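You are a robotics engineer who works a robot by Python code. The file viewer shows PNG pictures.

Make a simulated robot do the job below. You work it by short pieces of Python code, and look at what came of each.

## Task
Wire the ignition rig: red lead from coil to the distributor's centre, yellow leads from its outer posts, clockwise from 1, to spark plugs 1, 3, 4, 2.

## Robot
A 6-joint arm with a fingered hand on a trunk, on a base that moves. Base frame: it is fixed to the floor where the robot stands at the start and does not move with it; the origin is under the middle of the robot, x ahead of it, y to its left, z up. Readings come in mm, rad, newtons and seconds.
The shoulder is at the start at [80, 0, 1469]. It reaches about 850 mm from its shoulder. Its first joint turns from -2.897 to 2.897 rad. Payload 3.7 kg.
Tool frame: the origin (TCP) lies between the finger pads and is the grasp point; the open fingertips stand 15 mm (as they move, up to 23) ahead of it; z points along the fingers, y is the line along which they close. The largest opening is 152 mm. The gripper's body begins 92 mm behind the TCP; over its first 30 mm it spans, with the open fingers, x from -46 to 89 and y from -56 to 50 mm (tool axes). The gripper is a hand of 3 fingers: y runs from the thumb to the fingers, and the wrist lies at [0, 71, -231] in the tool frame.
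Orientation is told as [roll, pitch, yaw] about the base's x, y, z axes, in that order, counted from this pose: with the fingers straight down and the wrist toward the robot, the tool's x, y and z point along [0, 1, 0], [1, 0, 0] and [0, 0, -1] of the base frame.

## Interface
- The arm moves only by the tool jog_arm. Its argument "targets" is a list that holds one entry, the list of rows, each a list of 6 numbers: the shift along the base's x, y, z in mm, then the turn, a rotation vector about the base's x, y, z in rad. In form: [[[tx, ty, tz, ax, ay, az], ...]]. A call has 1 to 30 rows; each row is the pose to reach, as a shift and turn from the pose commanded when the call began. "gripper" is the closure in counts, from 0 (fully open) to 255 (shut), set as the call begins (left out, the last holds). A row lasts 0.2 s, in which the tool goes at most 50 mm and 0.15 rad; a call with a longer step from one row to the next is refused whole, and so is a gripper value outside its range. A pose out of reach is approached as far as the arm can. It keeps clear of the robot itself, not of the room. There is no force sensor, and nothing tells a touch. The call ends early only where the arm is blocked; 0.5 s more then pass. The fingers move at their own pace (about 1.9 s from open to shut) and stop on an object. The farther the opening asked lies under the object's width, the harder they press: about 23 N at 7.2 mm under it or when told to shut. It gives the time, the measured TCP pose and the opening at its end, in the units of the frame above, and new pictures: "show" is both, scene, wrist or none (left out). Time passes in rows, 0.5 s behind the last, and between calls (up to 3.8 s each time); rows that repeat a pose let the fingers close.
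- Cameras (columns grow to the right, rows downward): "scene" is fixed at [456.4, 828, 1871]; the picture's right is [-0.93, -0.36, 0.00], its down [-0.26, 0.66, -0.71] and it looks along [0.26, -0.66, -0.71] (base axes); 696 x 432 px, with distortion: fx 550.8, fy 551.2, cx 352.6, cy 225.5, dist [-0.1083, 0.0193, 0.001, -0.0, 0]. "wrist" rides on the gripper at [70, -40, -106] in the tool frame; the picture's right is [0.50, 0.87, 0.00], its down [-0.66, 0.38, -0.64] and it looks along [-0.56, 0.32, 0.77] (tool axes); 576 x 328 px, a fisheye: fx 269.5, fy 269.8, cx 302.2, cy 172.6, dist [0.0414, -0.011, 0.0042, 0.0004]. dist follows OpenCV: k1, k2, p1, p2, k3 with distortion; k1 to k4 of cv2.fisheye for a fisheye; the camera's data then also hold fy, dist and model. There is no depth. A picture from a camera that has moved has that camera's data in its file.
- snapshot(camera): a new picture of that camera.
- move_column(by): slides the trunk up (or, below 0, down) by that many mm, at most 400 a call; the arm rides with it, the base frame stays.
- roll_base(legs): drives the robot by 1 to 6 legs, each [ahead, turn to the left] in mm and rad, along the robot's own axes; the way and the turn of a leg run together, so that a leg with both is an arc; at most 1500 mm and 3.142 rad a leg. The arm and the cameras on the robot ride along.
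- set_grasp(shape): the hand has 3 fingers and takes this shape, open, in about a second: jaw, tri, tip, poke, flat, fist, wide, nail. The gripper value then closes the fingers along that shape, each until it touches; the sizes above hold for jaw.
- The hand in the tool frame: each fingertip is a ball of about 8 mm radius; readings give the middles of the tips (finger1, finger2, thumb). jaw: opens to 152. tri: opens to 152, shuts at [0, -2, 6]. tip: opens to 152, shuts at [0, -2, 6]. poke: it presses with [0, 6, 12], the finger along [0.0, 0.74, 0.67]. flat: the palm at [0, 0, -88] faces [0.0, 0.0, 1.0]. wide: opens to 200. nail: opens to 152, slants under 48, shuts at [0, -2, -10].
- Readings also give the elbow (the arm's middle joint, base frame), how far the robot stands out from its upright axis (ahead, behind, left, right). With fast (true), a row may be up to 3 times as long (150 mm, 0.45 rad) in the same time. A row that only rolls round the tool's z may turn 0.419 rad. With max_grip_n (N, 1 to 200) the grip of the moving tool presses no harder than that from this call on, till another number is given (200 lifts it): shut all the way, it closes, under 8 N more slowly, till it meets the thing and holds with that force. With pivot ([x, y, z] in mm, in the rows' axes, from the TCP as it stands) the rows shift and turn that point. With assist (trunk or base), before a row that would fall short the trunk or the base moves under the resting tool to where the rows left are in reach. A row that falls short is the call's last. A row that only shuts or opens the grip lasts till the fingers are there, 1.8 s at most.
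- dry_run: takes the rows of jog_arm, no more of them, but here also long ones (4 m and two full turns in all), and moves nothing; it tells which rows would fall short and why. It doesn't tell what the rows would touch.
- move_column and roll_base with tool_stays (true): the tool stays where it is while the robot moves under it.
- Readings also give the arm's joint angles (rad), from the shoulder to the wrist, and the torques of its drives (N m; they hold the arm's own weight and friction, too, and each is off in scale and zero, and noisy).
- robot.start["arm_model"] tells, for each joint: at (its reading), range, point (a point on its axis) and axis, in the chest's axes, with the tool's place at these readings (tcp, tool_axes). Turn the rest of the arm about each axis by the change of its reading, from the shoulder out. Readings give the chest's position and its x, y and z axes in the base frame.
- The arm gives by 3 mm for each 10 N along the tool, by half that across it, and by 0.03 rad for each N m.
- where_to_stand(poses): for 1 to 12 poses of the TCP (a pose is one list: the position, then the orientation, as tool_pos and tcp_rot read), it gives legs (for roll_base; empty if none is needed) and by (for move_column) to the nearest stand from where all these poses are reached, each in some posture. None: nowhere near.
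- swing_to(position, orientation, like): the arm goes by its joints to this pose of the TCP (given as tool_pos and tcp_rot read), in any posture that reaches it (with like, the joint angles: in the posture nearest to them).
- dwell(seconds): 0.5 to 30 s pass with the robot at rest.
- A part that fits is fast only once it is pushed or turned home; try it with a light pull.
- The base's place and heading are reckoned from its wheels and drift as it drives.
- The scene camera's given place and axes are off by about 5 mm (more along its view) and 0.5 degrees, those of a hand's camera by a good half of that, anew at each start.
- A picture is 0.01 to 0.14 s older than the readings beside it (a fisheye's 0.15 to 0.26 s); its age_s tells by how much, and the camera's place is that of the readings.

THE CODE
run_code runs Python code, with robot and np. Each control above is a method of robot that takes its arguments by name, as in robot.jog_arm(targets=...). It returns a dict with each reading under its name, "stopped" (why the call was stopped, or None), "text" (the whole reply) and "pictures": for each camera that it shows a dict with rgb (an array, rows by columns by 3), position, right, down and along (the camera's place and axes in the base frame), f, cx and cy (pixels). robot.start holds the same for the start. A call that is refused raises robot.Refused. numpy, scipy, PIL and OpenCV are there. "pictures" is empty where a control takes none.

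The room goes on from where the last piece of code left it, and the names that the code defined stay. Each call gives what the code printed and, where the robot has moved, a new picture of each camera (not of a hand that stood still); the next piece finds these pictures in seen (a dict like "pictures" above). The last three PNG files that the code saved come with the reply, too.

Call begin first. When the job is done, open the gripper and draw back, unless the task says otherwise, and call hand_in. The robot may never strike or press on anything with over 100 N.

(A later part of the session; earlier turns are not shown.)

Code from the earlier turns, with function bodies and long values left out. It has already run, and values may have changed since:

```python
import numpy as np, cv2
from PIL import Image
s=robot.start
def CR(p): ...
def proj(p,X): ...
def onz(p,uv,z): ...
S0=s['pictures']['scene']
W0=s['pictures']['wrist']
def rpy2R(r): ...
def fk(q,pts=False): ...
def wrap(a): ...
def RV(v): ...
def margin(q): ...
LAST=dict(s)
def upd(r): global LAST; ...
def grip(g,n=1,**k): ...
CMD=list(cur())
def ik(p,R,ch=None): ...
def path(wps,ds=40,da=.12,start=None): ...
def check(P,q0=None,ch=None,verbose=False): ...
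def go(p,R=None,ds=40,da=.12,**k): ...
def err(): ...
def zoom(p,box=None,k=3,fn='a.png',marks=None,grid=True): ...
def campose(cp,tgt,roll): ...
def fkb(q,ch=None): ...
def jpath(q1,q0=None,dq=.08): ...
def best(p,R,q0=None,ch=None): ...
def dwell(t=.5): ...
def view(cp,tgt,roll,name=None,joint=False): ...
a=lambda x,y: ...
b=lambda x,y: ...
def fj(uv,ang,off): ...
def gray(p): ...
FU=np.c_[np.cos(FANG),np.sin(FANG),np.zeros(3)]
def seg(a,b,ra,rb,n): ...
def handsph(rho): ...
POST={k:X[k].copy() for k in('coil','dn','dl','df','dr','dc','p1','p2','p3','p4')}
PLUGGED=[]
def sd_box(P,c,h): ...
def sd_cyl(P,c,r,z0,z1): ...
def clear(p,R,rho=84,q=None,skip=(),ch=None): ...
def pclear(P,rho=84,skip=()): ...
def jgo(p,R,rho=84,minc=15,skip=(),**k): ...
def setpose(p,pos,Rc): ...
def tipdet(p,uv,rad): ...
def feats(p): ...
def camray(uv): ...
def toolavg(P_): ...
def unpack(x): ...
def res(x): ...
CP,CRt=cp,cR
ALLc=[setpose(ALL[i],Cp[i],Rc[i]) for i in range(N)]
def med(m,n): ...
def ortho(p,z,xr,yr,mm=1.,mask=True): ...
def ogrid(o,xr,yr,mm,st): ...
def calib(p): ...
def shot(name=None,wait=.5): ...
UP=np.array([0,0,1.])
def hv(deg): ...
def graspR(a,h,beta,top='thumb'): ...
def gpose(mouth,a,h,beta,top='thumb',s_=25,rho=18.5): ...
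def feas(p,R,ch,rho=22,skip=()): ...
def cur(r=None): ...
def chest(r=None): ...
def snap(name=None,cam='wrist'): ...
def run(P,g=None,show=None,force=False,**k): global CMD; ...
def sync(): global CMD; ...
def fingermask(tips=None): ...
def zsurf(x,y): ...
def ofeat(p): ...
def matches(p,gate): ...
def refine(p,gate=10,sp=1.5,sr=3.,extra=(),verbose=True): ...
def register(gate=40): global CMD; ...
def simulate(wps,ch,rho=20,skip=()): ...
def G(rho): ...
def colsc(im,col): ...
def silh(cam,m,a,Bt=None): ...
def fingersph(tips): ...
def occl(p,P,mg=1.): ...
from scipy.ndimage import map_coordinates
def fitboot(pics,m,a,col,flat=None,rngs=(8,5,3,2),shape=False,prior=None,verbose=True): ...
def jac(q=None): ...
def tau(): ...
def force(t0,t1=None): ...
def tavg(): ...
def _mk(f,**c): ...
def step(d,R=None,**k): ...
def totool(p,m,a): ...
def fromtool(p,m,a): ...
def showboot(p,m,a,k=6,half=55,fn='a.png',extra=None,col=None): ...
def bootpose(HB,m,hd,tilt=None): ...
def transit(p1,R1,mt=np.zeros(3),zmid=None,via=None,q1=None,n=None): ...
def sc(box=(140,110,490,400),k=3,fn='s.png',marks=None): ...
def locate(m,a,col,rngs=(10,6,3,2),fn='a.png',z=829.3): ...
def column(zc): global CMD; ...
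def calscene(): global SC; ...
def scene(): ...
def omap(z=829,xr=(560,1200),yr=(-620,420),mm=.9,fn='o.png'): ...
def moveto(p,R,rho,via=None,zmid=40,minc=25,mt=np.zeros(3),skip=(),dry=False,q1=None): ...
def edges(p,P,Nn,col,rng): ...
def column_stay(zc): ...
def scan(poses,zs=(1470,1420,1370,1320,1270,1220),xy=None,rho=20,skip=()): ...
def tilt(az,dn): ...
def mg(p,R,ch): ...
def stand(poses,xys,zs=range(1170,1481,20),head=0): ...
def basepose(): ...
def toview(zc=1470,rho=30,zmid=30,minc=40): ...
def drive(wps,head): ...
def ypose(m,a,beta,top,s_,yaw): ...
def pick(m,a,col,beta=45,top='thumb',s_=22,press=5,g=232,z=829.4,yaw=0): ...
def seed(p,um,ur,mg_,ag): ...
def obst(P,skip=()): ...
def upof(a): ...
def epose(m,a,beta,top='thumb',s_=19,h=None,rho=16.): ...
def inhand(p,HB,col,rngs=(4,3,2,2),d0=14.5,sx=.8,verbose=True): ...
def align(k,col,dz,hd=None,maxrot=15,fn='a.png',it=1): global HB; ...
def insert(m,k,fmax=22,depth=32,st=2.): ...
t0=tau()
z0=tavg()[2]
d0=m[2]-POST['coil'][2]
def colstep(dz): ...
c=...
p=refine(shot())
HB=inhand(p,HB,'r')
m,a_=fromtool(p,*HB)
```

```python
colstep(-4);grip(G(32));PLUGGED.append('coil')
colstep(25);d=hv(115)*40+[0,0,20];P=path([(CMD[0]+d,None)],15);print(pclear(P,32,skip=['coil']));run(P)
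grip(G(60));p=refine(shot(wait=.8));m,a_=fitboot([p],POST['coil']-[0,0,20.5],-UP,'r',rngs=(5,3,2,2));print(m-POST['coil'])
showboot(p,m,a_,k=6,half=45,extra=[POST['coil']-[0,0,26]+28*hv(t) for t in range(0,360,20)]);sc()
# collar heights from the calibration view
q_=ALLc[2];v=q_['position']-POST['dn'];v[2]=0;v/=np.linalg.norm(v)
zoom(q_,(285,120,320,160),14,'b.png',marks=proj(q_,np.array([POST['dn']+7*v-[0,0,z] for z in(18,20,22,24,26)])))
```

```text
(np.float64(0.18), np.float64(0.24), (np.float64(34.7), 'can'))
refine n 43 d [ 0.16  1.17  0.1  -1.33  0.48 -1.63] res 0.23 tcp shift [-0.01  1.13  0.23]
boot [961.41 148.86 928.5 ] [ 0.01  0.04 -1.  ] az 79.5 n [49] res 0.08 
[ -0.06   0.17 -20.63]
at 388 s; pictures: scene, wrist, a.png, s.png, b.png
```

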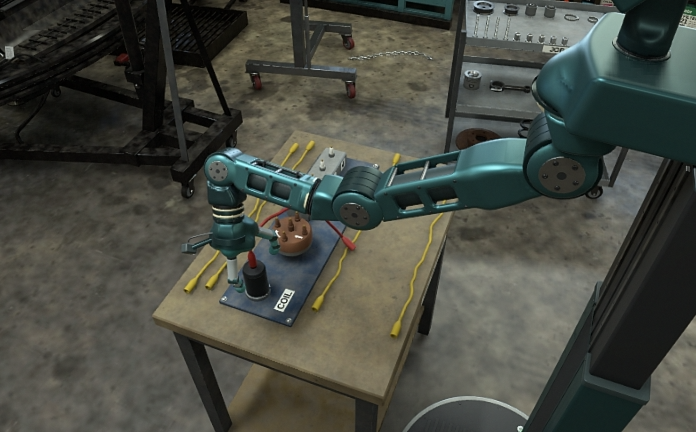

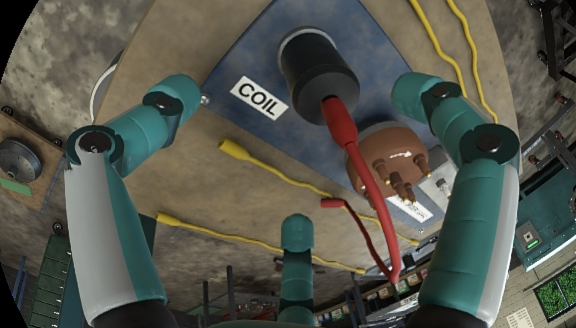

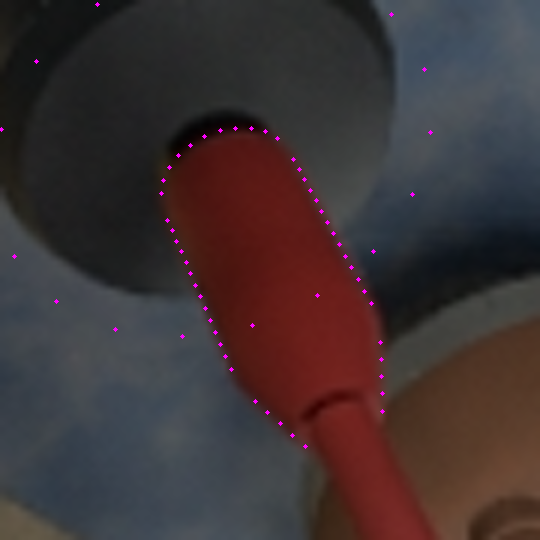

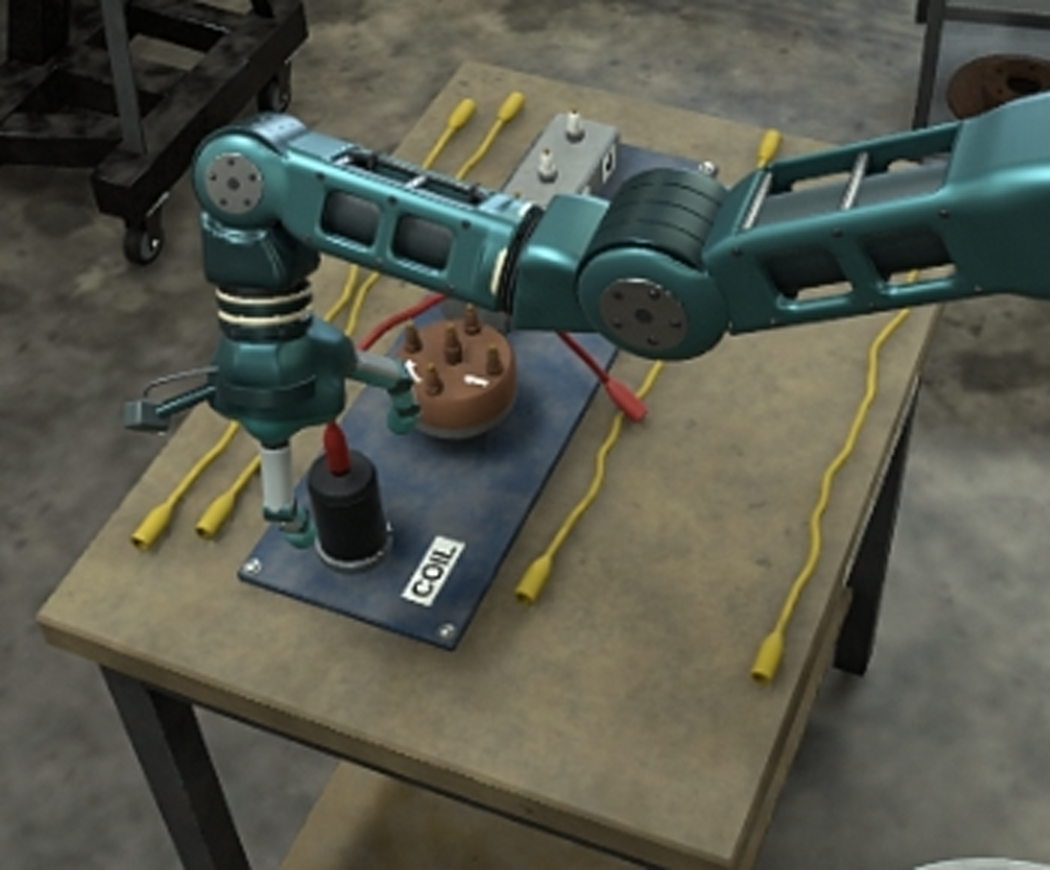

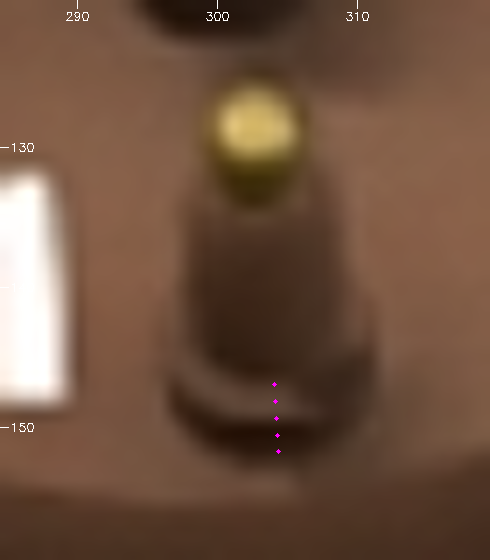

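```python
run(path([(CMD[0]+[-25,55,0],None)],20));column(1470);print(LAST['joint angles'],CMD[0])
p,R=campose(np.array([740,230,1200.]),[850,30,880],-0.4);q=best(p,R);print(p,q)
P=moveto(p,R,60,via=[[880,290,1090]],zmid=0,dry=True);print(np.array([x[0] for x in P])[::4])
```

```text
[-0.185, 0.841, 0.0, 0.974, 0.478, -1.866, 1.606] [ 921.33  241.86 1057.83]
[ 784.64  168.1  1092.39] [-0.   -0.26  0.    2.35  0.57 -1.26  1.24]
moveto 22 (np.float64(0.1), np.float64(0.13), (np.float64(95.4), 'coil'))
[[ 915.37  248.81 1062.47]
 [ 891.52  276.61 1081.03]
 [ 866.91  273.23 1090.31]
 [ 841.6   240.88 1090.94]
 [ 816.29  208.53 1091.58]
 [ 790.97  176.18 1092.23]]
at 391 s; pictures: scene, wrist
```

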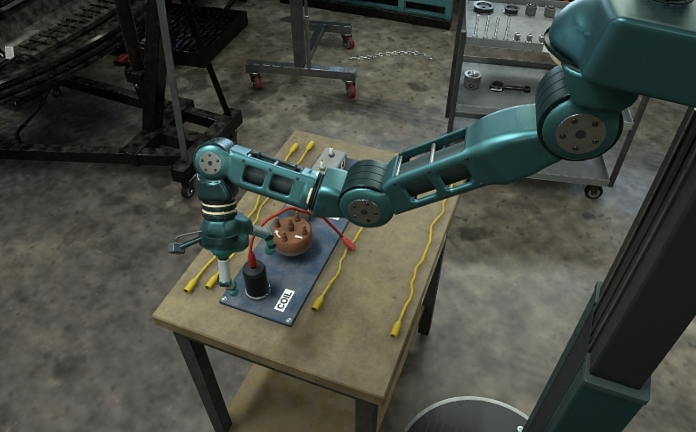

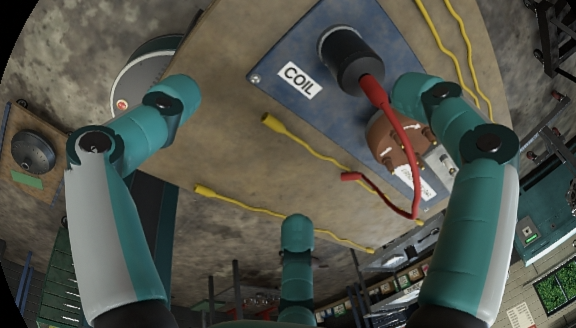

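```python
V1=refine(shot());run(P);grip(0);V2=refine(shot(wait=1.5));S2=scene()
p,R=campose(np.array([690,20,1180.]),[840,-20,880],0.1);moveto(p,R,84,zmid=0);V3=refine(shot())
zoom(V2,(130,20,480,260),3,'a.png');zoom(V3,(130,20,480,260),3,'b.png');zoom(S2,(230,170,400,320),6,'c.png')
```

```text
refine n 63 d [ 0.55  0.41 -0.31 -1.07 -0.48 -0.35] res 0.22 tcp shift [ 0.56  0.33 -0.25]
refine n 172 d [ 0.53  0.42  1.06 -0.54  0.11 -2.09] res 0.2 tcp shift [0.39 0.27 1.09]
moveto 15 (np.float64(0.21), np.float64(0.07), (np.float64(158.4), 'table'))
refine n 167 d [-0.27  0.89 -0.24 -0.64 -0.43 -0.11] res 0.21 tcp shift [-0.23  0.81 -0.21]
at 403 s; pictures: scene, wrist, a.png, b.png, c.png
```

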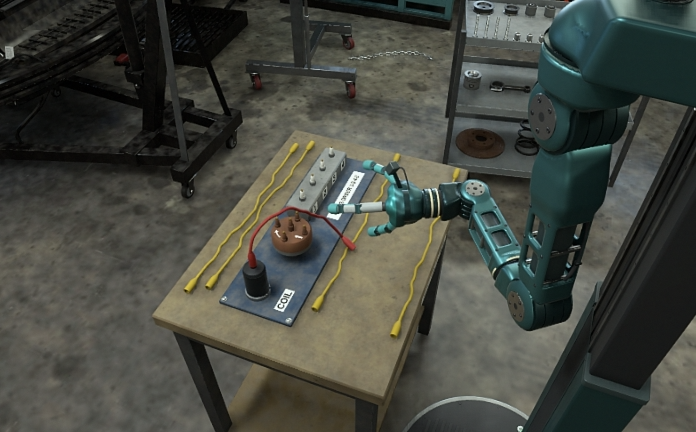

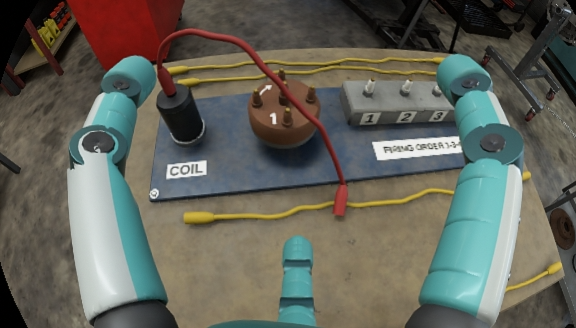

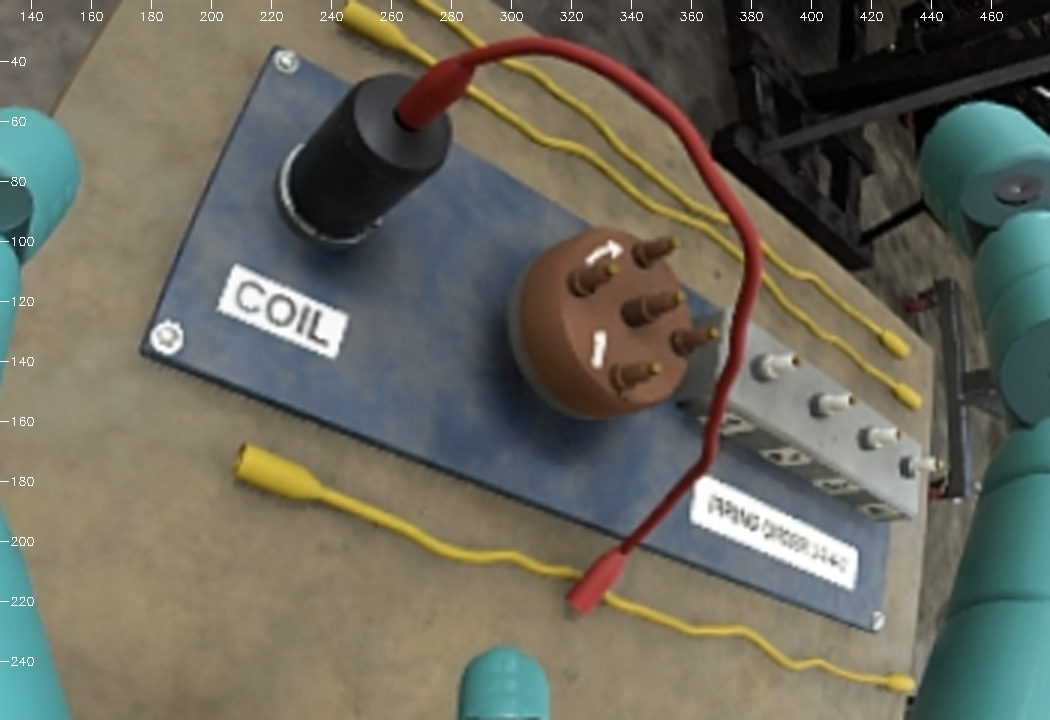

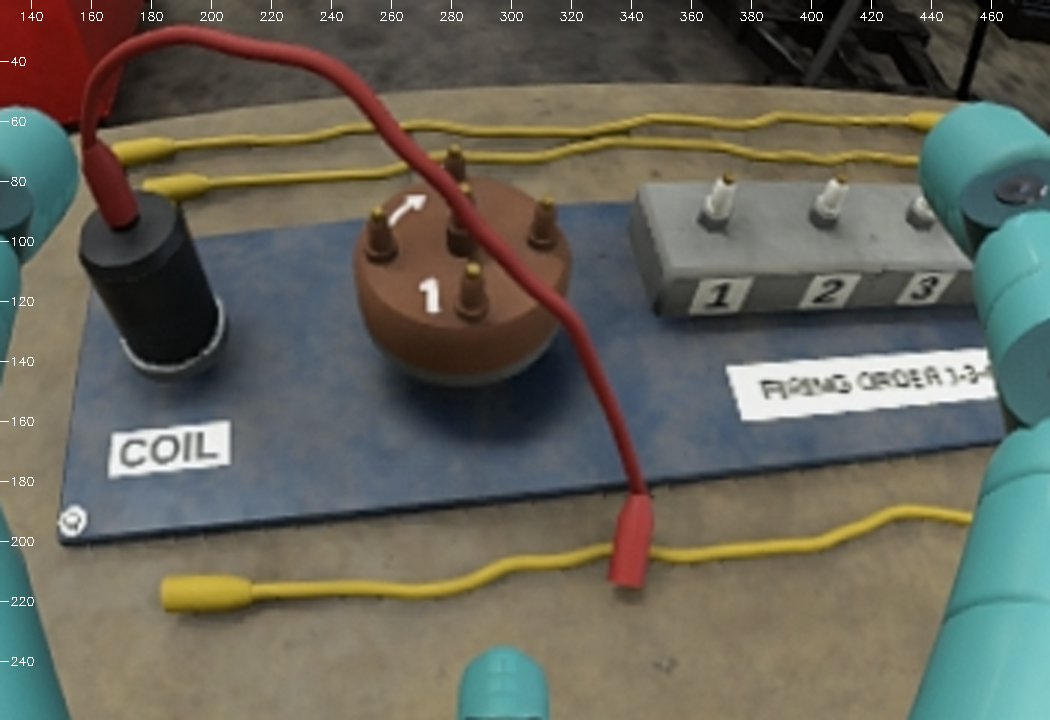

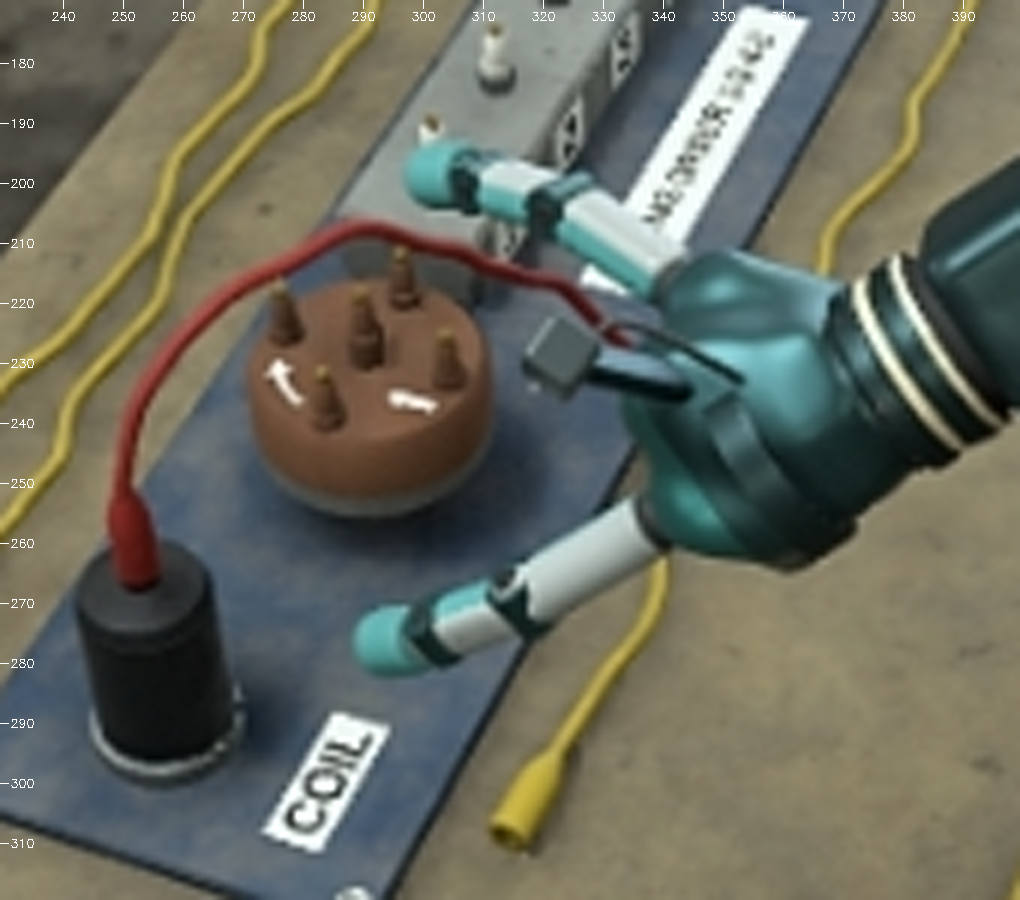

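```python
from scipy.ndimage import distance_transform_edt,gaussian_filter
def cmask(p,col):
    hs=cv2.cvtColor(p['rgb'],cv2.COLOR_RGB2HSV).astype(int);H,S,V=hs[...,0],hs[...,1],hs[...,2]
    if col=='r': return ((H<=4)|(H>=172))&(S>105)&(V>35)
    return (H>=19)&(H<=32)&(S>135)&(V>60)
def costmap(p,col):
    m=cmask(p,col);d=distance_transform_edt(~m)-np.minimum(distance_transform_edt(m),3)*.5+1.5
    d=np.minimum(gaussian_filter(d,.7),6.)
    if p['model']=='fisheye': oc=fingermask(p['tips'])>0
    else:
        f=p['rgb'].astype(float)+4;oc=cv2.dilate((((f[...,1]-f[...,0])/f.sum(2)>.07)&(f[...,1]>f[...,2]*.9)).astype(np.uint8),np.ones((7,7),np.uint8))>0
    d[oc]=np.minimum(d[oc],2.5);return d
def trace(pics,m,a,col,L,ds=10.,beam=400,seed_=0):
    rg=np.random.default_rng(seed_);CM=[costmap(p,col) for p in pics]
    Pp=np.array([[m-a*43]]);Dd=np.array([-a]);cs=np.zeros(1)
    for i in range(int(round(L/ds))):
        K=60;d=Dd[:,None]+rg.normal(size=(len(Dd),K,3))*.22;d/=np.linalg.norm(d,axis=2)[...,None];Q=(Pp[:,-1][:,None]+d*ds).reshape(-1,3)
        c=(cs[:,None]+6*((d-Dd[:,None])**2).sum(2)).ravel()+(Q[:,2]<823)*10
        for p,cm in zip(pics,CM):
            uv=proj(p,Q);c=c+map_coordinates(cm,[uv[:,1],uv[:,0]],order=1,cval=2.5)
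        o=np.argsort(c);_,u=np.unique(np.round(Q[o]/1.5),axis=0,return_index=True);o=o[np.sort(u)[:beam]]
        Pp=np.concatenate([Pp[o//K],Q[o][:,None]],1);Dd=d.reshape(-1,3)[o];cs=c[o]
    print('trace cost/pt/view',(cs[0]/len(Pp[0])/len(pics)).round(2),'end',Pp[0][-1],Dd[0],'top',Pp[0][:,2].max().round());return Pp[0],Dd[0]
def seat(k): return POST[k]-[0,0,20.6]
CAB={}
S3=scene();CAB['red'],d=trace([V1,V2,V3,S3],seat('coil'),-UP,'r',380);print(CAB['red'][::4])
m,a_=seed(V3,(339,212),(341,185),CAB['red'][-1]+d*43,d);m,a_=fitboot([V2,V3],m,a_,'r',rngs=(6,4,3,2,2));print('dip',np.degrees(np.arcsin(-a_[2])))
Image.fromarray(np.hstack([zoom(V3,(130,20,400,260),2.5,None,marks=proj(V3,CAB['red'])),zoom(S3,(230,170,400,320),4,None,marks=proj(S3,CAB['red']))])).save('a.png')
```

```text
trace cost/pt/view 0.88 end [834.74 -76.06 850.99] [-0.41 -0.21 -0.89] top 1032.0
[[ 961.47  148.69  971.53]
 [ 957.78  132.7  1007.4 ]
 [ 943.56  102.58 1028.7 ]
 [ 924.77   67.76 1031.42]
 [ 908.92   32.87 1022.11]
 [ 891.45    8.7   995.67]
 [ 879.17  -15.19  966.22]
 [ 865.96  -39.77  938.06]
 [ 855.31  -55.96  903.41]
 [ 842.48  -71.19  868.76]]
boot [798.73 -67.68 828.37] [-0.86  0.25 -0.44] az 163.7 n [49, 49] res 0.15 
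dip 26.312140874260827
at 403 s; pictures: a.png
```

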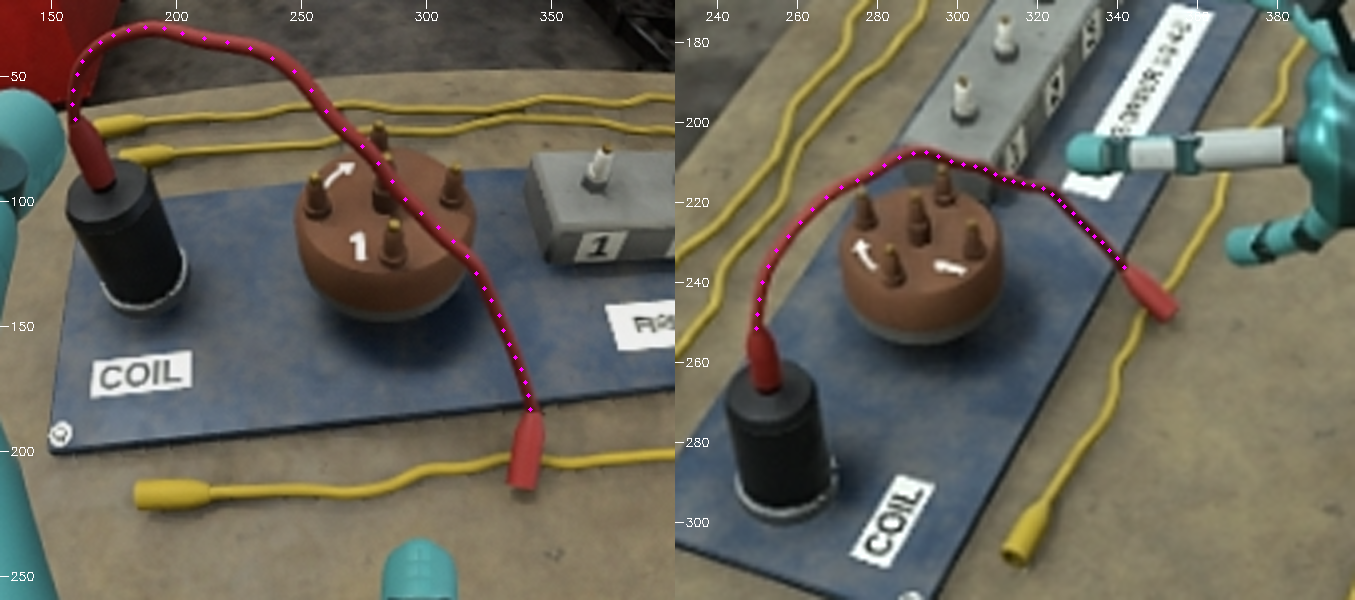

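```python
def bootpts(m,a): return np.array([[*(m-a*t),r] for t,r in((4,8),(12,8.4),(20,8.4),(27,8.4),(35,6.5),(42,4))])
def cabpts(names=None): 
    L=[v for k,v in CAB.items() if names is None or k in names];return np.c_[np.vstack(L),np.full(sum(len(v) for v in L),3.)] if L else np.array([[0,0,0,1.]])
_HS={}
def hsph(rho):
    if rho not in _HS:_HS[rho]=handsph(rho)
    return _HS[rho]
def sclear(p,R,rho,S,part=None):
    H=hsph(rho);H=H if part is None else (H[:48] if part=='f' else H[48:]);P=H[:,:3]@R.T+p
    return (np.linalg.norm(P[:,None]-S[None,:,:3],axis=2)-H[:,3,None]-S[None,:,3]).min()
def anypose(m,a,beta,phi,psi,s_=19):
    h=RV(a*np.radians(phi))@upof(a);R=graspR(a,h,beta,'thumb')@RV([0,0,np.radians(psi)])
    T=(FU*16)@R.T;e1=h;e2=np.cross(a,h);xy=np.c_[T@e1,T@e2];c=np.linalg.solve(2*(xy[1:]-xy[0]),(xy[1:]**2).sum(1)-(xy[0]**2).sum())
    return m-a*s_-c[0]*e1-c[1]*e2-6*R[:,2],R
def search(m,a,own,betas=(20,30,38),phis=range(-60,61,15),psis=range(0,360,15),zs=(1470,1400,1330),top=12,xy=None,head=None,rho=24):
    out=[];S=cabpts();c0=chest();B_=bootpts(m,a)
    for be in betas:
        for ph in phis:
            for ps in psis:
                p,R=anypose(m,a,be,ph,ps);ct=clear(p,R,rho)[0]
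                if ct<-1: continue
                cf=sclear(p,R,rho,S,'f');cb=sclear(p,R,rho,S,'b')
                if cf<-4 or cb<-25: continue
                b=max((mg(p,R,(np.r_[c0[0][:2] if xy is None else xy,z],c0[1] if head is None else RV([0,0,head]))),z) for z in zs)
                if b[0]<.1: continue
                out.append((round(min(ct,4)+min(cf,4)+.3*min(cb,0)+8*min(b[0],.4)-.12*be,1),be,ph,ps,ct,round(cf,1),round(cb,1),round(b[0],2),b[1],'ygap az',round(np.degrees(np.arctan2(R[1,1],R[0,1])))))
    out.sort(reverse=True)
    for o in out[:top]: print([float(x) if isinstance(x,np.floating) else x for x in o])
    return out
def flatcable(p,m,a,col,L=545):
    return trace([p],m,a,col,L)[0]
CAB['y2']=np.array([[808+4*np.sin(i),100-10*i,824.] for i in range(54)])
o=search(m,a_,'red');RB=(m,a_)
```

```text
[0.9, 38, 0, 240, 2.3, 1.2, 2.3, 0.25, 1330, 'ygap az', 101]
[-4.8, 38, -15, 240, -0.3, -2.4, 19.8, 0.3, 1330, 'ygap az', 110]
[-5.7, 38, 15, 225, -0.3, 1.7, -15.0, 0.25, 1330, 'ygap az', 107]
[-6.2, 38, 15, 210, 2.4, -3.0, -14.4, 0.41, 1330, 'ygap az', 121]
at 403 s; pictures: none, as the robot has not moved
```

```python
def approach(p,R,m,a,rho=28,L=70,top=3):
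    S=np.r_[cabpts(),bootpts(m,a)];out=[]
    for el in(15,30,45,60,75,90):
        for az in range(0,360,20 if el<90 else 360):
            d=hv(az)*np.cos(np.radians(el))+UP*np.sin(np.radians(el));c=[min(sclear(p+d*t,R,rho,S),clear(p+d*t,R,rho)[0]) for t in np.arange(6,L+1,6)]
            out.append((round(float(min(c)+.1*np.mean(np.minimum(c,20))),1),az,el,round(float(min(c)),1),round(float(c[-1]),1),d))
    out.sort(key=lambda x:-x[0]);print([o[:5] for o in out[:top]]);return out[0][5]
def cabclear(P,rho,S=None):
    S=cabpts() if S is None else S;mm,j,Q=check(P);c,Cc=chest();o=[]
    for (p,R),q in zip(P,Q):
        J=fk(q,True)[2]@Cc.T+c;A_=np.array(seg(J[5],J[4],45,50,6)+seg(J[4],J[3],50,58,3)+seg(J[3],J[1],58,70,6))
        o.append(min(sclear(p,R,rho,S),(np.linalg.norm(A_[:,None,:3]-S[None,:,:3],axis=2)-A_[:,3,None]-3).min()))
    return np.round(o)
gp,gR=anypose(*RB,36,0,240);d=approach(gp,gR,*RB)
scan([(gp,gR),(gp+70*d,gR)],(1400,1370,1340,1310))
print(ik(gp,gR,(np.r_[chest()[0][:2],1340],chest()[1])),LAST['joint angles'])
```

```text
[(2.5, 40, 75, 2.2, 2.6), (2.3, 320, 45, 1.8, 9.3), (1.0, 20, 75, 0.7, 0.7)]
1400 ['   --   ', '   --   ']
1370 ['   --   ', '0.43/0.6/10']
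1340 ['0.41/0.4/3', '0.31/0.8/10']
1310 ['0.42/0.7/3', '0.22/0.9/10']
[array([0.31, 0.9 , 0.  , 0.45, 2.54, 1.43, 0.96]), array([ 0.31,  0.9 ,  0.  ,  0.45, -0.6 , -1.43, -2.18])] [0.888, -0.272, 0.0, 1.965, 1.508, -1.372, 0.728]
at 403 s; pictures: none, as the robot has not moved
```

```python
for hd in(170,200,230,260):
    ps=[gpose(POST['dc']+[0,0,dz],-UP,hv(hd),18,'f1') for dz in(25,-25)]
    print(hd,[stand(ps,[xy],range(1270,1481,30))[0] for xy in([320,-100],[320,-20],[320,60])],clear(*ps[1],14,skip=['dc']))
print([stand([(gp,gR),(gp+70*d,gR)],[xy],range(1270,1481,30))[0] for xy in([320,-100],[320,-20],[320,60])])
```

```text
170 [(0.47, (320, -100), 1450), (0.61, (320, -20), 1480), (0.68, (320, 60), 1480)] (np.float64(-1.7), 'dn')
200 [(0.8, (320, -100), 1450), (0.81, (320, -20), 1480), (0.61, (320, 60), 1480)] (np.float64(0.6), 'dn')
230 [(0.25, (320, -100), 1480), (0.1, (320, -20), 1270), (0.03, (320, 60), 1480)] (np.float64(10.1), 'dr')
260 [(0.26, (320, -100), 1480), (0.44, (320, -20), 1480), (0.46, (320, 60), 1420)] (np.float64(-1.7), 'dr')
[(0.04, (320, -100), 1360), (0.1, (320, -20), 1360), (0.19, (320, 60), 1360)]
at 403 s; pictures: none, as the robot has not moved
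```

```python
d=hv(320)*np.cos(np.pi/4)+UP*np.sin(np.pi/4);pre=gp+70*d
hi=pre+[0,-45,160];print([round(sclear(hi-[0,0,t],gR,28,cabpts()),0) for t in range(0,161,20)],[clear(hi-[0,0,t],gR,28) for t in (120,160)])
grip(G(28));P=moveto(hi,gR,28,via=[[770,-130,1080]],zmid=0,dry=True);print(cabclear(P,28))
```

```text
[np.float64(123.0), np.float64(109.0), np.float64(97.0), np.float64(87.0), np.float64(79.0), np.float64(71.0), np.float64(64.0), np.float64(59.0), np.float64(55.0)] [(np.float64(64.3), 'dr'), (np.float64(42.3), 'plate')]
Traceback (most recent call last):
  File "code68", line 4, in <module>
    grip(G(28));P=moveto(hi,gR,28,via=[[770,-130,1080]],zmid=0,dry=True);print(cabclear(P,28))
                  ~~~~~~^^^^^^^^^^^^^^^^^^^^^^^^^^^^^^^^^^^^^^^^^^^^^^^^
  File "code41", line 3, in moveto
    P=transit(np.array(p,float),R,mt,zmid=zmid,via=via,q1=q1);c=pclear(P,rho,skip);print('moveto',len(P),c)
  File "code30", line 6, in transit
    n=n or int(max(np.abs(q1-q0).max()/.06,cum[-1]/20,4));idx=[0,1,3,4,5,6];P=[];dq=np.zeros(6)
                          ~~^~~
TypeError: unsupported operand type(s) for -: 'NoneType' and 'float'
at 406 s; pictures: scene, wrist
```

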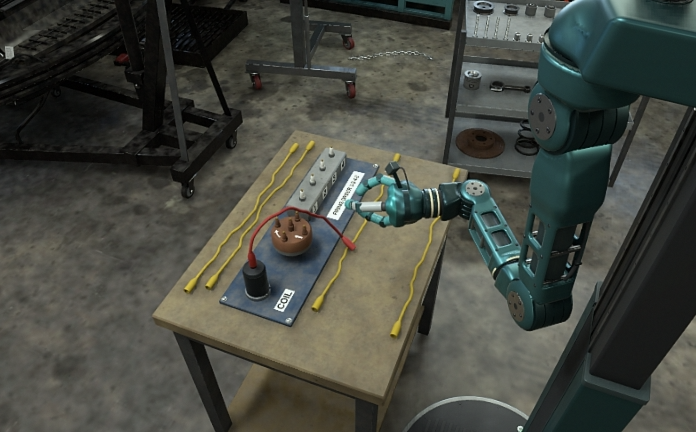

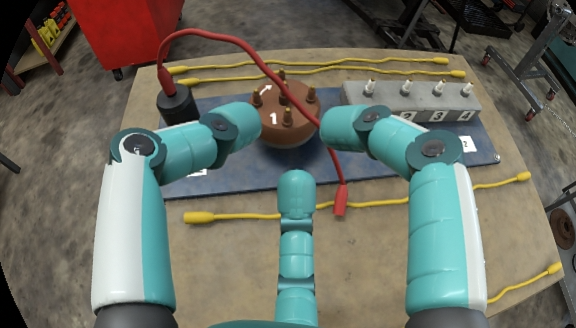

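```python
W0c=setpose(W0,cur(s)[0]*0+np.array(s['tool_pos'])+rpy2R(s['tcp_rot'])@CP,rpy2R(s['tcp_rot'])@CRt)
S0c=setpose(S0,SC['position'],CR(SC))
for zb in(200,250,300,350):
    a1_=onz(W0c,[(95,4),(125,42),(190,60),(245,42),(277,4)],zb);a2_=onz(S0c,[(511,430),(530,403),(575,389),(620,400),(640,416)],zb)
    print(zb,[(int(np.hypot(*x[:2])),int(np.degrees(np.arctan2(x[1],x[0])))) for x in np.r_[a1_,a2_]])
for z in(150,200,250,300): print(z,onz(W0c,[(321,178),(406,220),(447,10)],z)[:,:2].round().tolist(),onz(S0c,[(255,362)],z)[:,:2].round().tolist())
```

```text
200 [(293, -137), (287, -106), (278, -62), (281, -29), (272, -2), (260, -12), (273, -39), (286, -74), (297, -104), (289, -120)]
250 [(254, -134), (257, -102), (264, -58), (277, -26), (274, -1), (262, -6), (261, -32), (258, -70), (261, -103), (252, -120)]
300 [(215, -131), (228, -97), (252, -53), (274, -22), (275, 0), (266, 0), (253, -26), (232, -65), (225, -101), (215, -120)]
350 [(178, -126), (202, -90), (242, -48), (272, -19), (277, 1), (273, 4), (248, -19), (208, -58), (189, -98), (178, -120)]
150 [[689.0, -467.0], [1170.0, -487.0], [668.0, 238.0]] [[1151.0, -7.0]]
200 [[663.0, -431.0], [1112.0, -450.0], [643.0, 227.0]] [[1131.0, 17.0]]
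250 [[637.0, -396.0], [1054.0, -413.0], [619.0, 215.0]] [[1111.0, 41.0]]
300 [[610.0, -360.0], [996.0, -376.0], [594.0, 204.0]] [[1091.0, 66.0]]
at 406 s; pictures: none, as the robot has not moved
```

```python
print(CMD[0]);moveto(*fkb(np.array([0.6,-0.3,0,2.3,0.9,-1.0,1.3])),28,zmid=20,q1=np.array([0.6,-0.3,0,2.3,0.9,-1.0,1.3]));print(CMD[0],CMD[0][2]-60)
drive([(330,30)],-0.1)
register();register(10);print(basepose())
print(stand([(gp,gR),(pre,gR)],[basepose()[:2]],range(1270,1481,30),basepose()[2])[:3],best(hi,gR))
```

```text
[ 756.73    6.09 1067.04]
moveto 10 (np.float64(0.25), np.float64(0.1), (np.float64(184.4), 'dn'))
[ 761.32  -19.9  1108.01] 1048.0078619549968
base [335.99  27.96  -0.04]
register n 227 dtheta -10.1 shift [-2.72 -5.84  0.  ]
register n 237 dtheta -0.2 shift [-0.04  0.18  0.  ]
(np.float64(334.7799319311328), np.float64(29.46398540940547), np.float64(-0.04605228707401456))
[(0.24, (np.float64(334.7799319311328), np.float64(29.46398540940547)), 1360), (0.21, (np.float64(334.7799319311328), np.float64(29.46398540940547)), 1330), (0.11, (np.float64(334.7799319311328), np.float64(29.46398540940547)), 1300)] [ 0.21  0.87  0.    0.81 -0.6  -1.75 -2.3 ]
at 420 s; pictures: scene, wrist
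```

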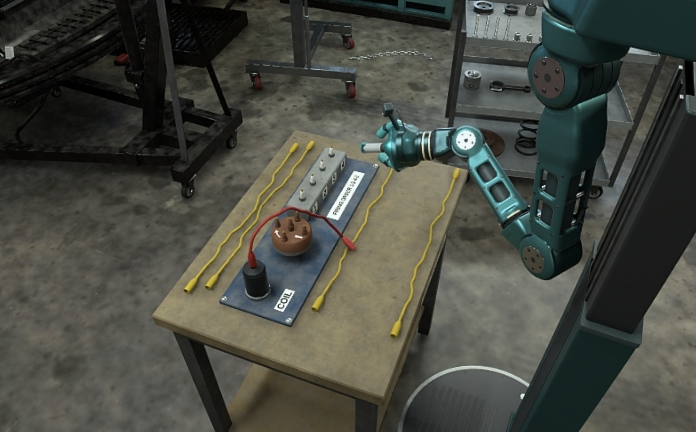

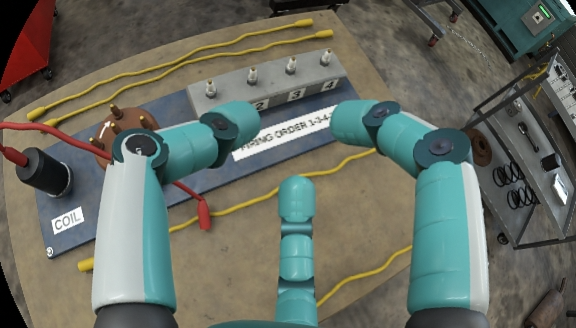

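```python
hi=pre+[0,-45,120]
P=moveto(hi,gR,28,via=[[780,-130,1080]],zmid=0,dry=True);print(cabclear(P,28))
if cabclear(P,28).min()>15:
    run(P);column(1350);Pm=refine(shot());print(err(),Pm['T'][0]-CMD[0])
    m,a_=fitboot([Pm],*RB,'r',rngs=(6,4,3,2,2));showboot(Pm,m,a_,k=4)
```

```text
moveto 58 (np.float64(0.1), np.float64(0.11), (np.float64(111.7), 'dr'))
[183. 179. 174. 170. 165. 161. 158. 154. 151. 149. 147. 144. 142. 140. 138. 137. 136. 135. 135. 135. 135. 136. 136. 137. 138. 138. 138. 138. 138. 138. 136.
 133. 131. 129. 127. 126. 124. 123. 122. 121. 120. 119. 119. 119. 119. 119. 119. 119. 117. 115. 112. 110. 107. 105. 103. 101.  99.  97.]
refine n 29 d [-1.47  1.07 -0.23  2.83  1.99 -0.9 ] res 0.29 tcp shift [-1.63  1.39 -0.05]
(array([-0.08, -1.03,  0.67]), array([-0.18, -1.56,  2.07])) [-2.21  1.49  0.5 ]
boot [797.44 -68.21 828.86] [-0.91  0.2  -0.38] az 167.7 n [13] res 0.06
at 435 s; pictures: scene, wrist, a.png
```

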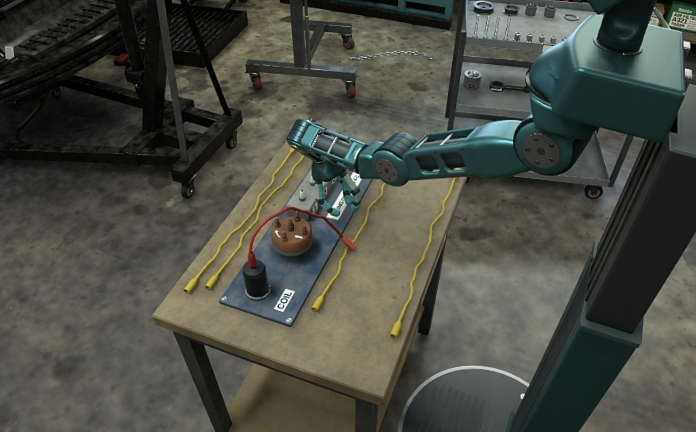

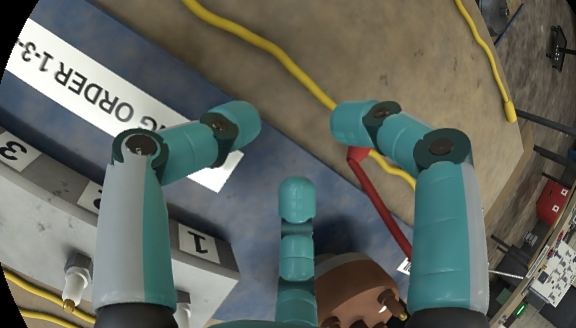

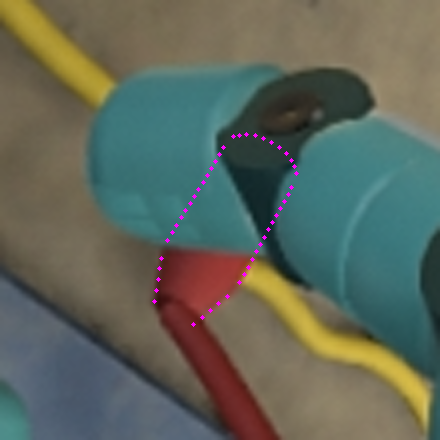

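```python
off=Pm['T'][0]-CMD[0]
P=path([(pre-off,gR),(gp+20*d-off,gR)],12);print(cabclear(P,28),pclear(P,28));run(P)
Pm=refine(shot(wait=.7));m,a_=fitboot([Pm],*RB,'r',rngs=(6,4,3,2,2));showboot(Pm,m,a_,k=4,half=80);print(Pm['T'][0]-CMD[0])
```

```text
[46. 36. 28. 22. 15. 10.  6.  5.  7.] (np.float64(0.28), np.float64(0.04), (np.float64(4.2), 'cap'))
refine n 11 d [-2.51  2.51 -0.25  1.31  1.03 -3.03] res 0.53 tcp shift [-2.42  2.65 -0.16]
boot [798.65 -67.78 829.35] [-0.88  0.26 -0.41] az 163.6 n [40] res 0.11 
[-3.6   1.22 -0.92]
at 438 s; pictures: scene, wrist, a.png
```

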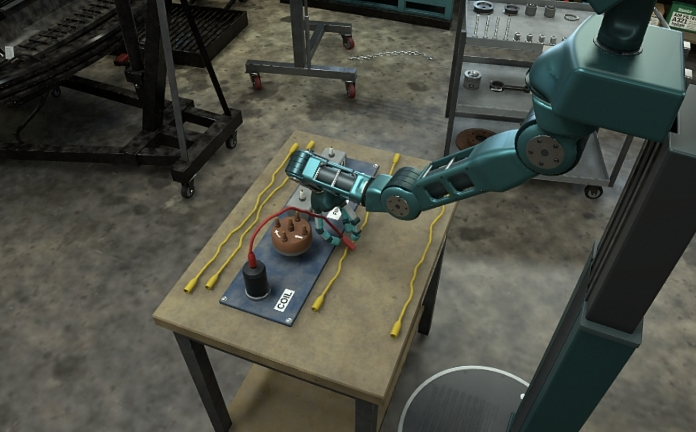

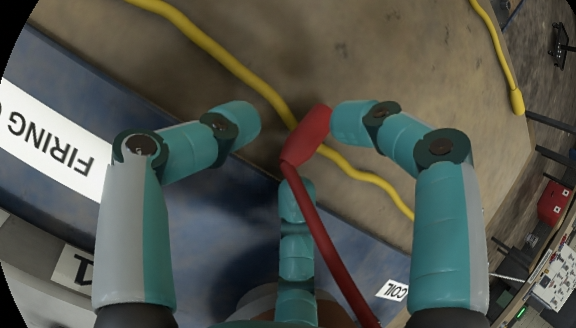

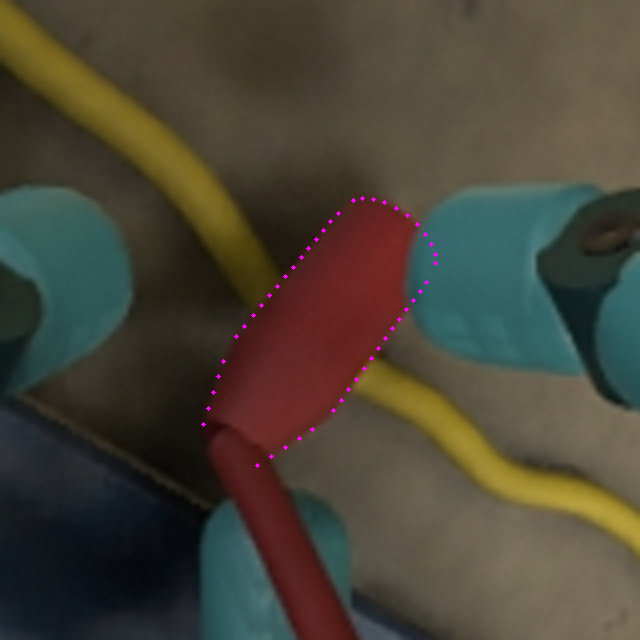

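```python
gp,gR=anypose(m,a_,36,0,240,s_=20.5);off=Pm['T'][0]-CMD[0]
go(gp+8*d-off,gR,ds=8,g=G(23));t0=tau();go(gp-off,gR,ds=6);Pn=shot(wait=.7);print(force(t0))
m,a_=fitboot([Pn],m,a_,'r',rngs=(6,4,3,2,2));gp,gR=anypose(m,a_,36,0,240,s_=20.5);e=gp-Pn['T'][0];print('resid',e)
step(np.clip(e,-3,3));print(force(t0));grip(236);Po=shot(wait=.8);print(LAST['finger_gap'],LAST['fingertips'],force(t0))
Image.fromarray(np.hstack([zoom(Pn,(240,80,380,220),4,None),zoom(Po,(240,80,380,220),4,None)])).save('a.png')
HB=inhand(Po,totool(Pn,m,a_),'r',rngs=(8,6,4,3,2,2))
```

```text
[-0.15 -0.2   0.13]
boot [802.79 -65.72 830.51] [-0.69  0.59 -0.41] az 139.5 n [32] res 0.11 
resid [-3.62 -4.05  0.6 ]
[ 0.12 -0.    0.04]
17.3 [[13.5, 6.8, 4.9], [-12.7, 7.2, 5.3], [0.1, -14.7, 4.8]] [-1.11  0.77  2.91]
inhand m [ 4.29 12.9  25.24] a [0.17 0.5  0.85] beta 31.8 s [18.73 22.72 31.84] d [13.6  14.23 13.55] n 16 world [801.4  -63.02 828.7 ] [-0.64  0.55 -0.54]
at 443 s; pictures: scene, wrist, a.png
```

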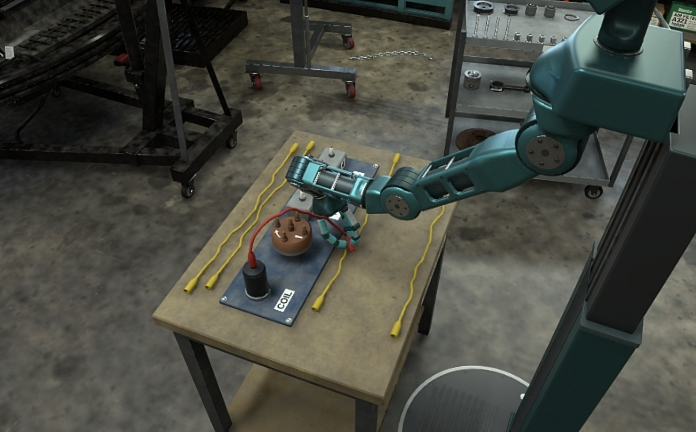

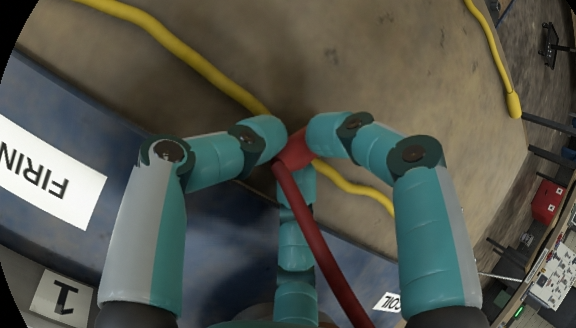

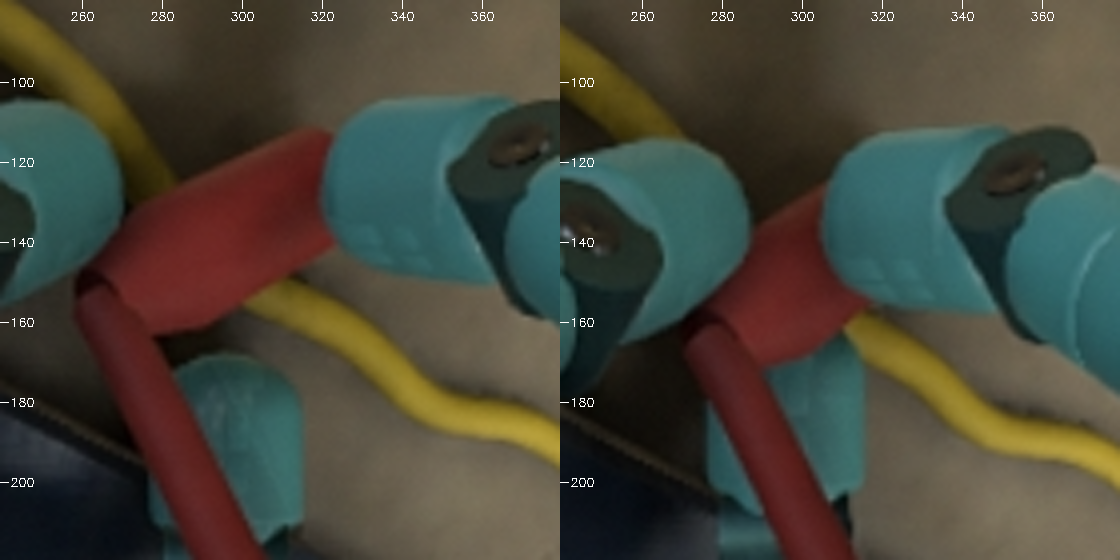

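```python
step([-3,0,18],ds=6);Po=shot(wait=1);print(LAST['finger_gap'],LAST['fingertips'],force(t0))
HB=inhand(Po,HB,'r',rngs=(8,6,4,3,2,2));Image.fromarray(np.hstack([zoom(Po,(240,80,380,220),4,None),showboot(Po,*fromtool(Po,*HB),k=4,half=70,fn=None)])).save('a.png')
```

```text
16.7 [[12.5, 7.2, 5.4], [-12.7, 7.2, 5.3], [0.1, -14.7, 4.8]] [-0.11 -0.13  0.52]
inhand m [ 1.27 11.57 27.11] a [0.07 0.44 0.9 ] beta 26.5 s [20.53 22.46 31.61] d [13.97 13.61 13.77] n 19 world [799.02 -63.7  843.79] [-0.57  0.52 -0.64]
at 445 s; pictures: scene, wrist, a.png
```

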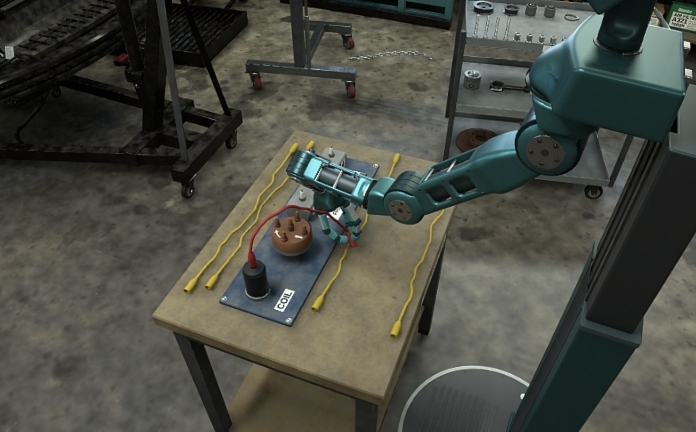

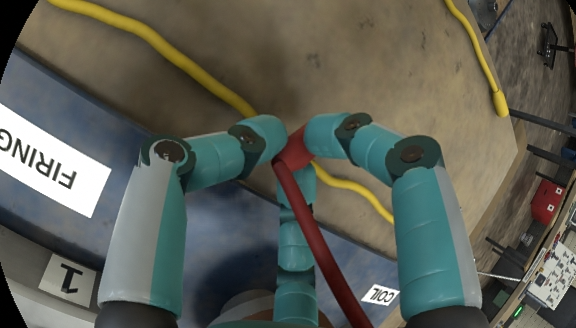

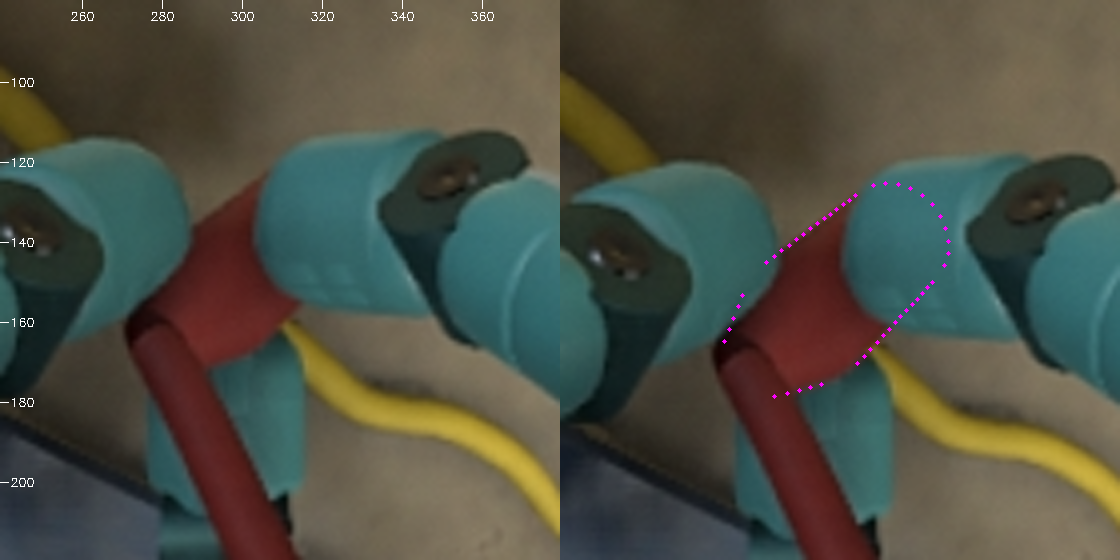

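```python
def turnboot(deg,shift,target=-UP,**k):
    m=CMD[0]+CMD[1]@HB[0];a=CMD[1]@HB[1];ax=np.cross(a,target);an=np.arctan2(np.linalg.norm(ax),a@target);ax/=np.linalg.norm(ax)
    R1=RV(ax*min(an,np.radians(deg)))@CMD[1];piv=HB[0]-HB[1]*43
    P=path([(CMD[0]+CMD[1]@piv+shift-R1@piv,R1)],10,.08);print(pclear(P,14));return run(P,**k)
turnboot(30,np.array([-12,0,22]));Pp=shot();HB=inhand(Pp,HB,'r',rngs=(6,4,3,2,2));print(LAST['fingertips'])
grip(G(20));Pq=shot(wait=1);m,a_=fitboot([Pq],*fromtool(Pq,*HB),'r',rngs=(8,6,4,3,2,2));print(totool(Pq,m,a_))
Image.fromarray(np.hstack([zoom(Pp,(240,80,380,220),4,None),showboot(Pq,m,a_,k=4,half=70,fn=None)])).save('a.png')
```

```text
(np.float64(0.19), np.float64(0.14), (np.float64(19.7), 'cap'))
inhand m [ 4.21 12.6  27.26] a [0.2  0.47 0.86] beta 30.9 s [19.6  24.86 32.96] d [13.84 13.39 13.42] n 18 world [795.5  -74.82 853.16] [-0.39  0.25 -0.88]
[[12.5, 7.2, 5.4], [-12.7, 7.2, 5.3], [0.1, -14.7, 4.8]]
boot [774.68 -80.79 885.4 ] [-0.07  0.22 -0.97] az 107.4 n [5] res 0.03 
(array([30.45,  5.27, -0.31]), array([-0.12,  0.39,  0.91]))
at 451 s; pictures: scene, wrist, a.png
```

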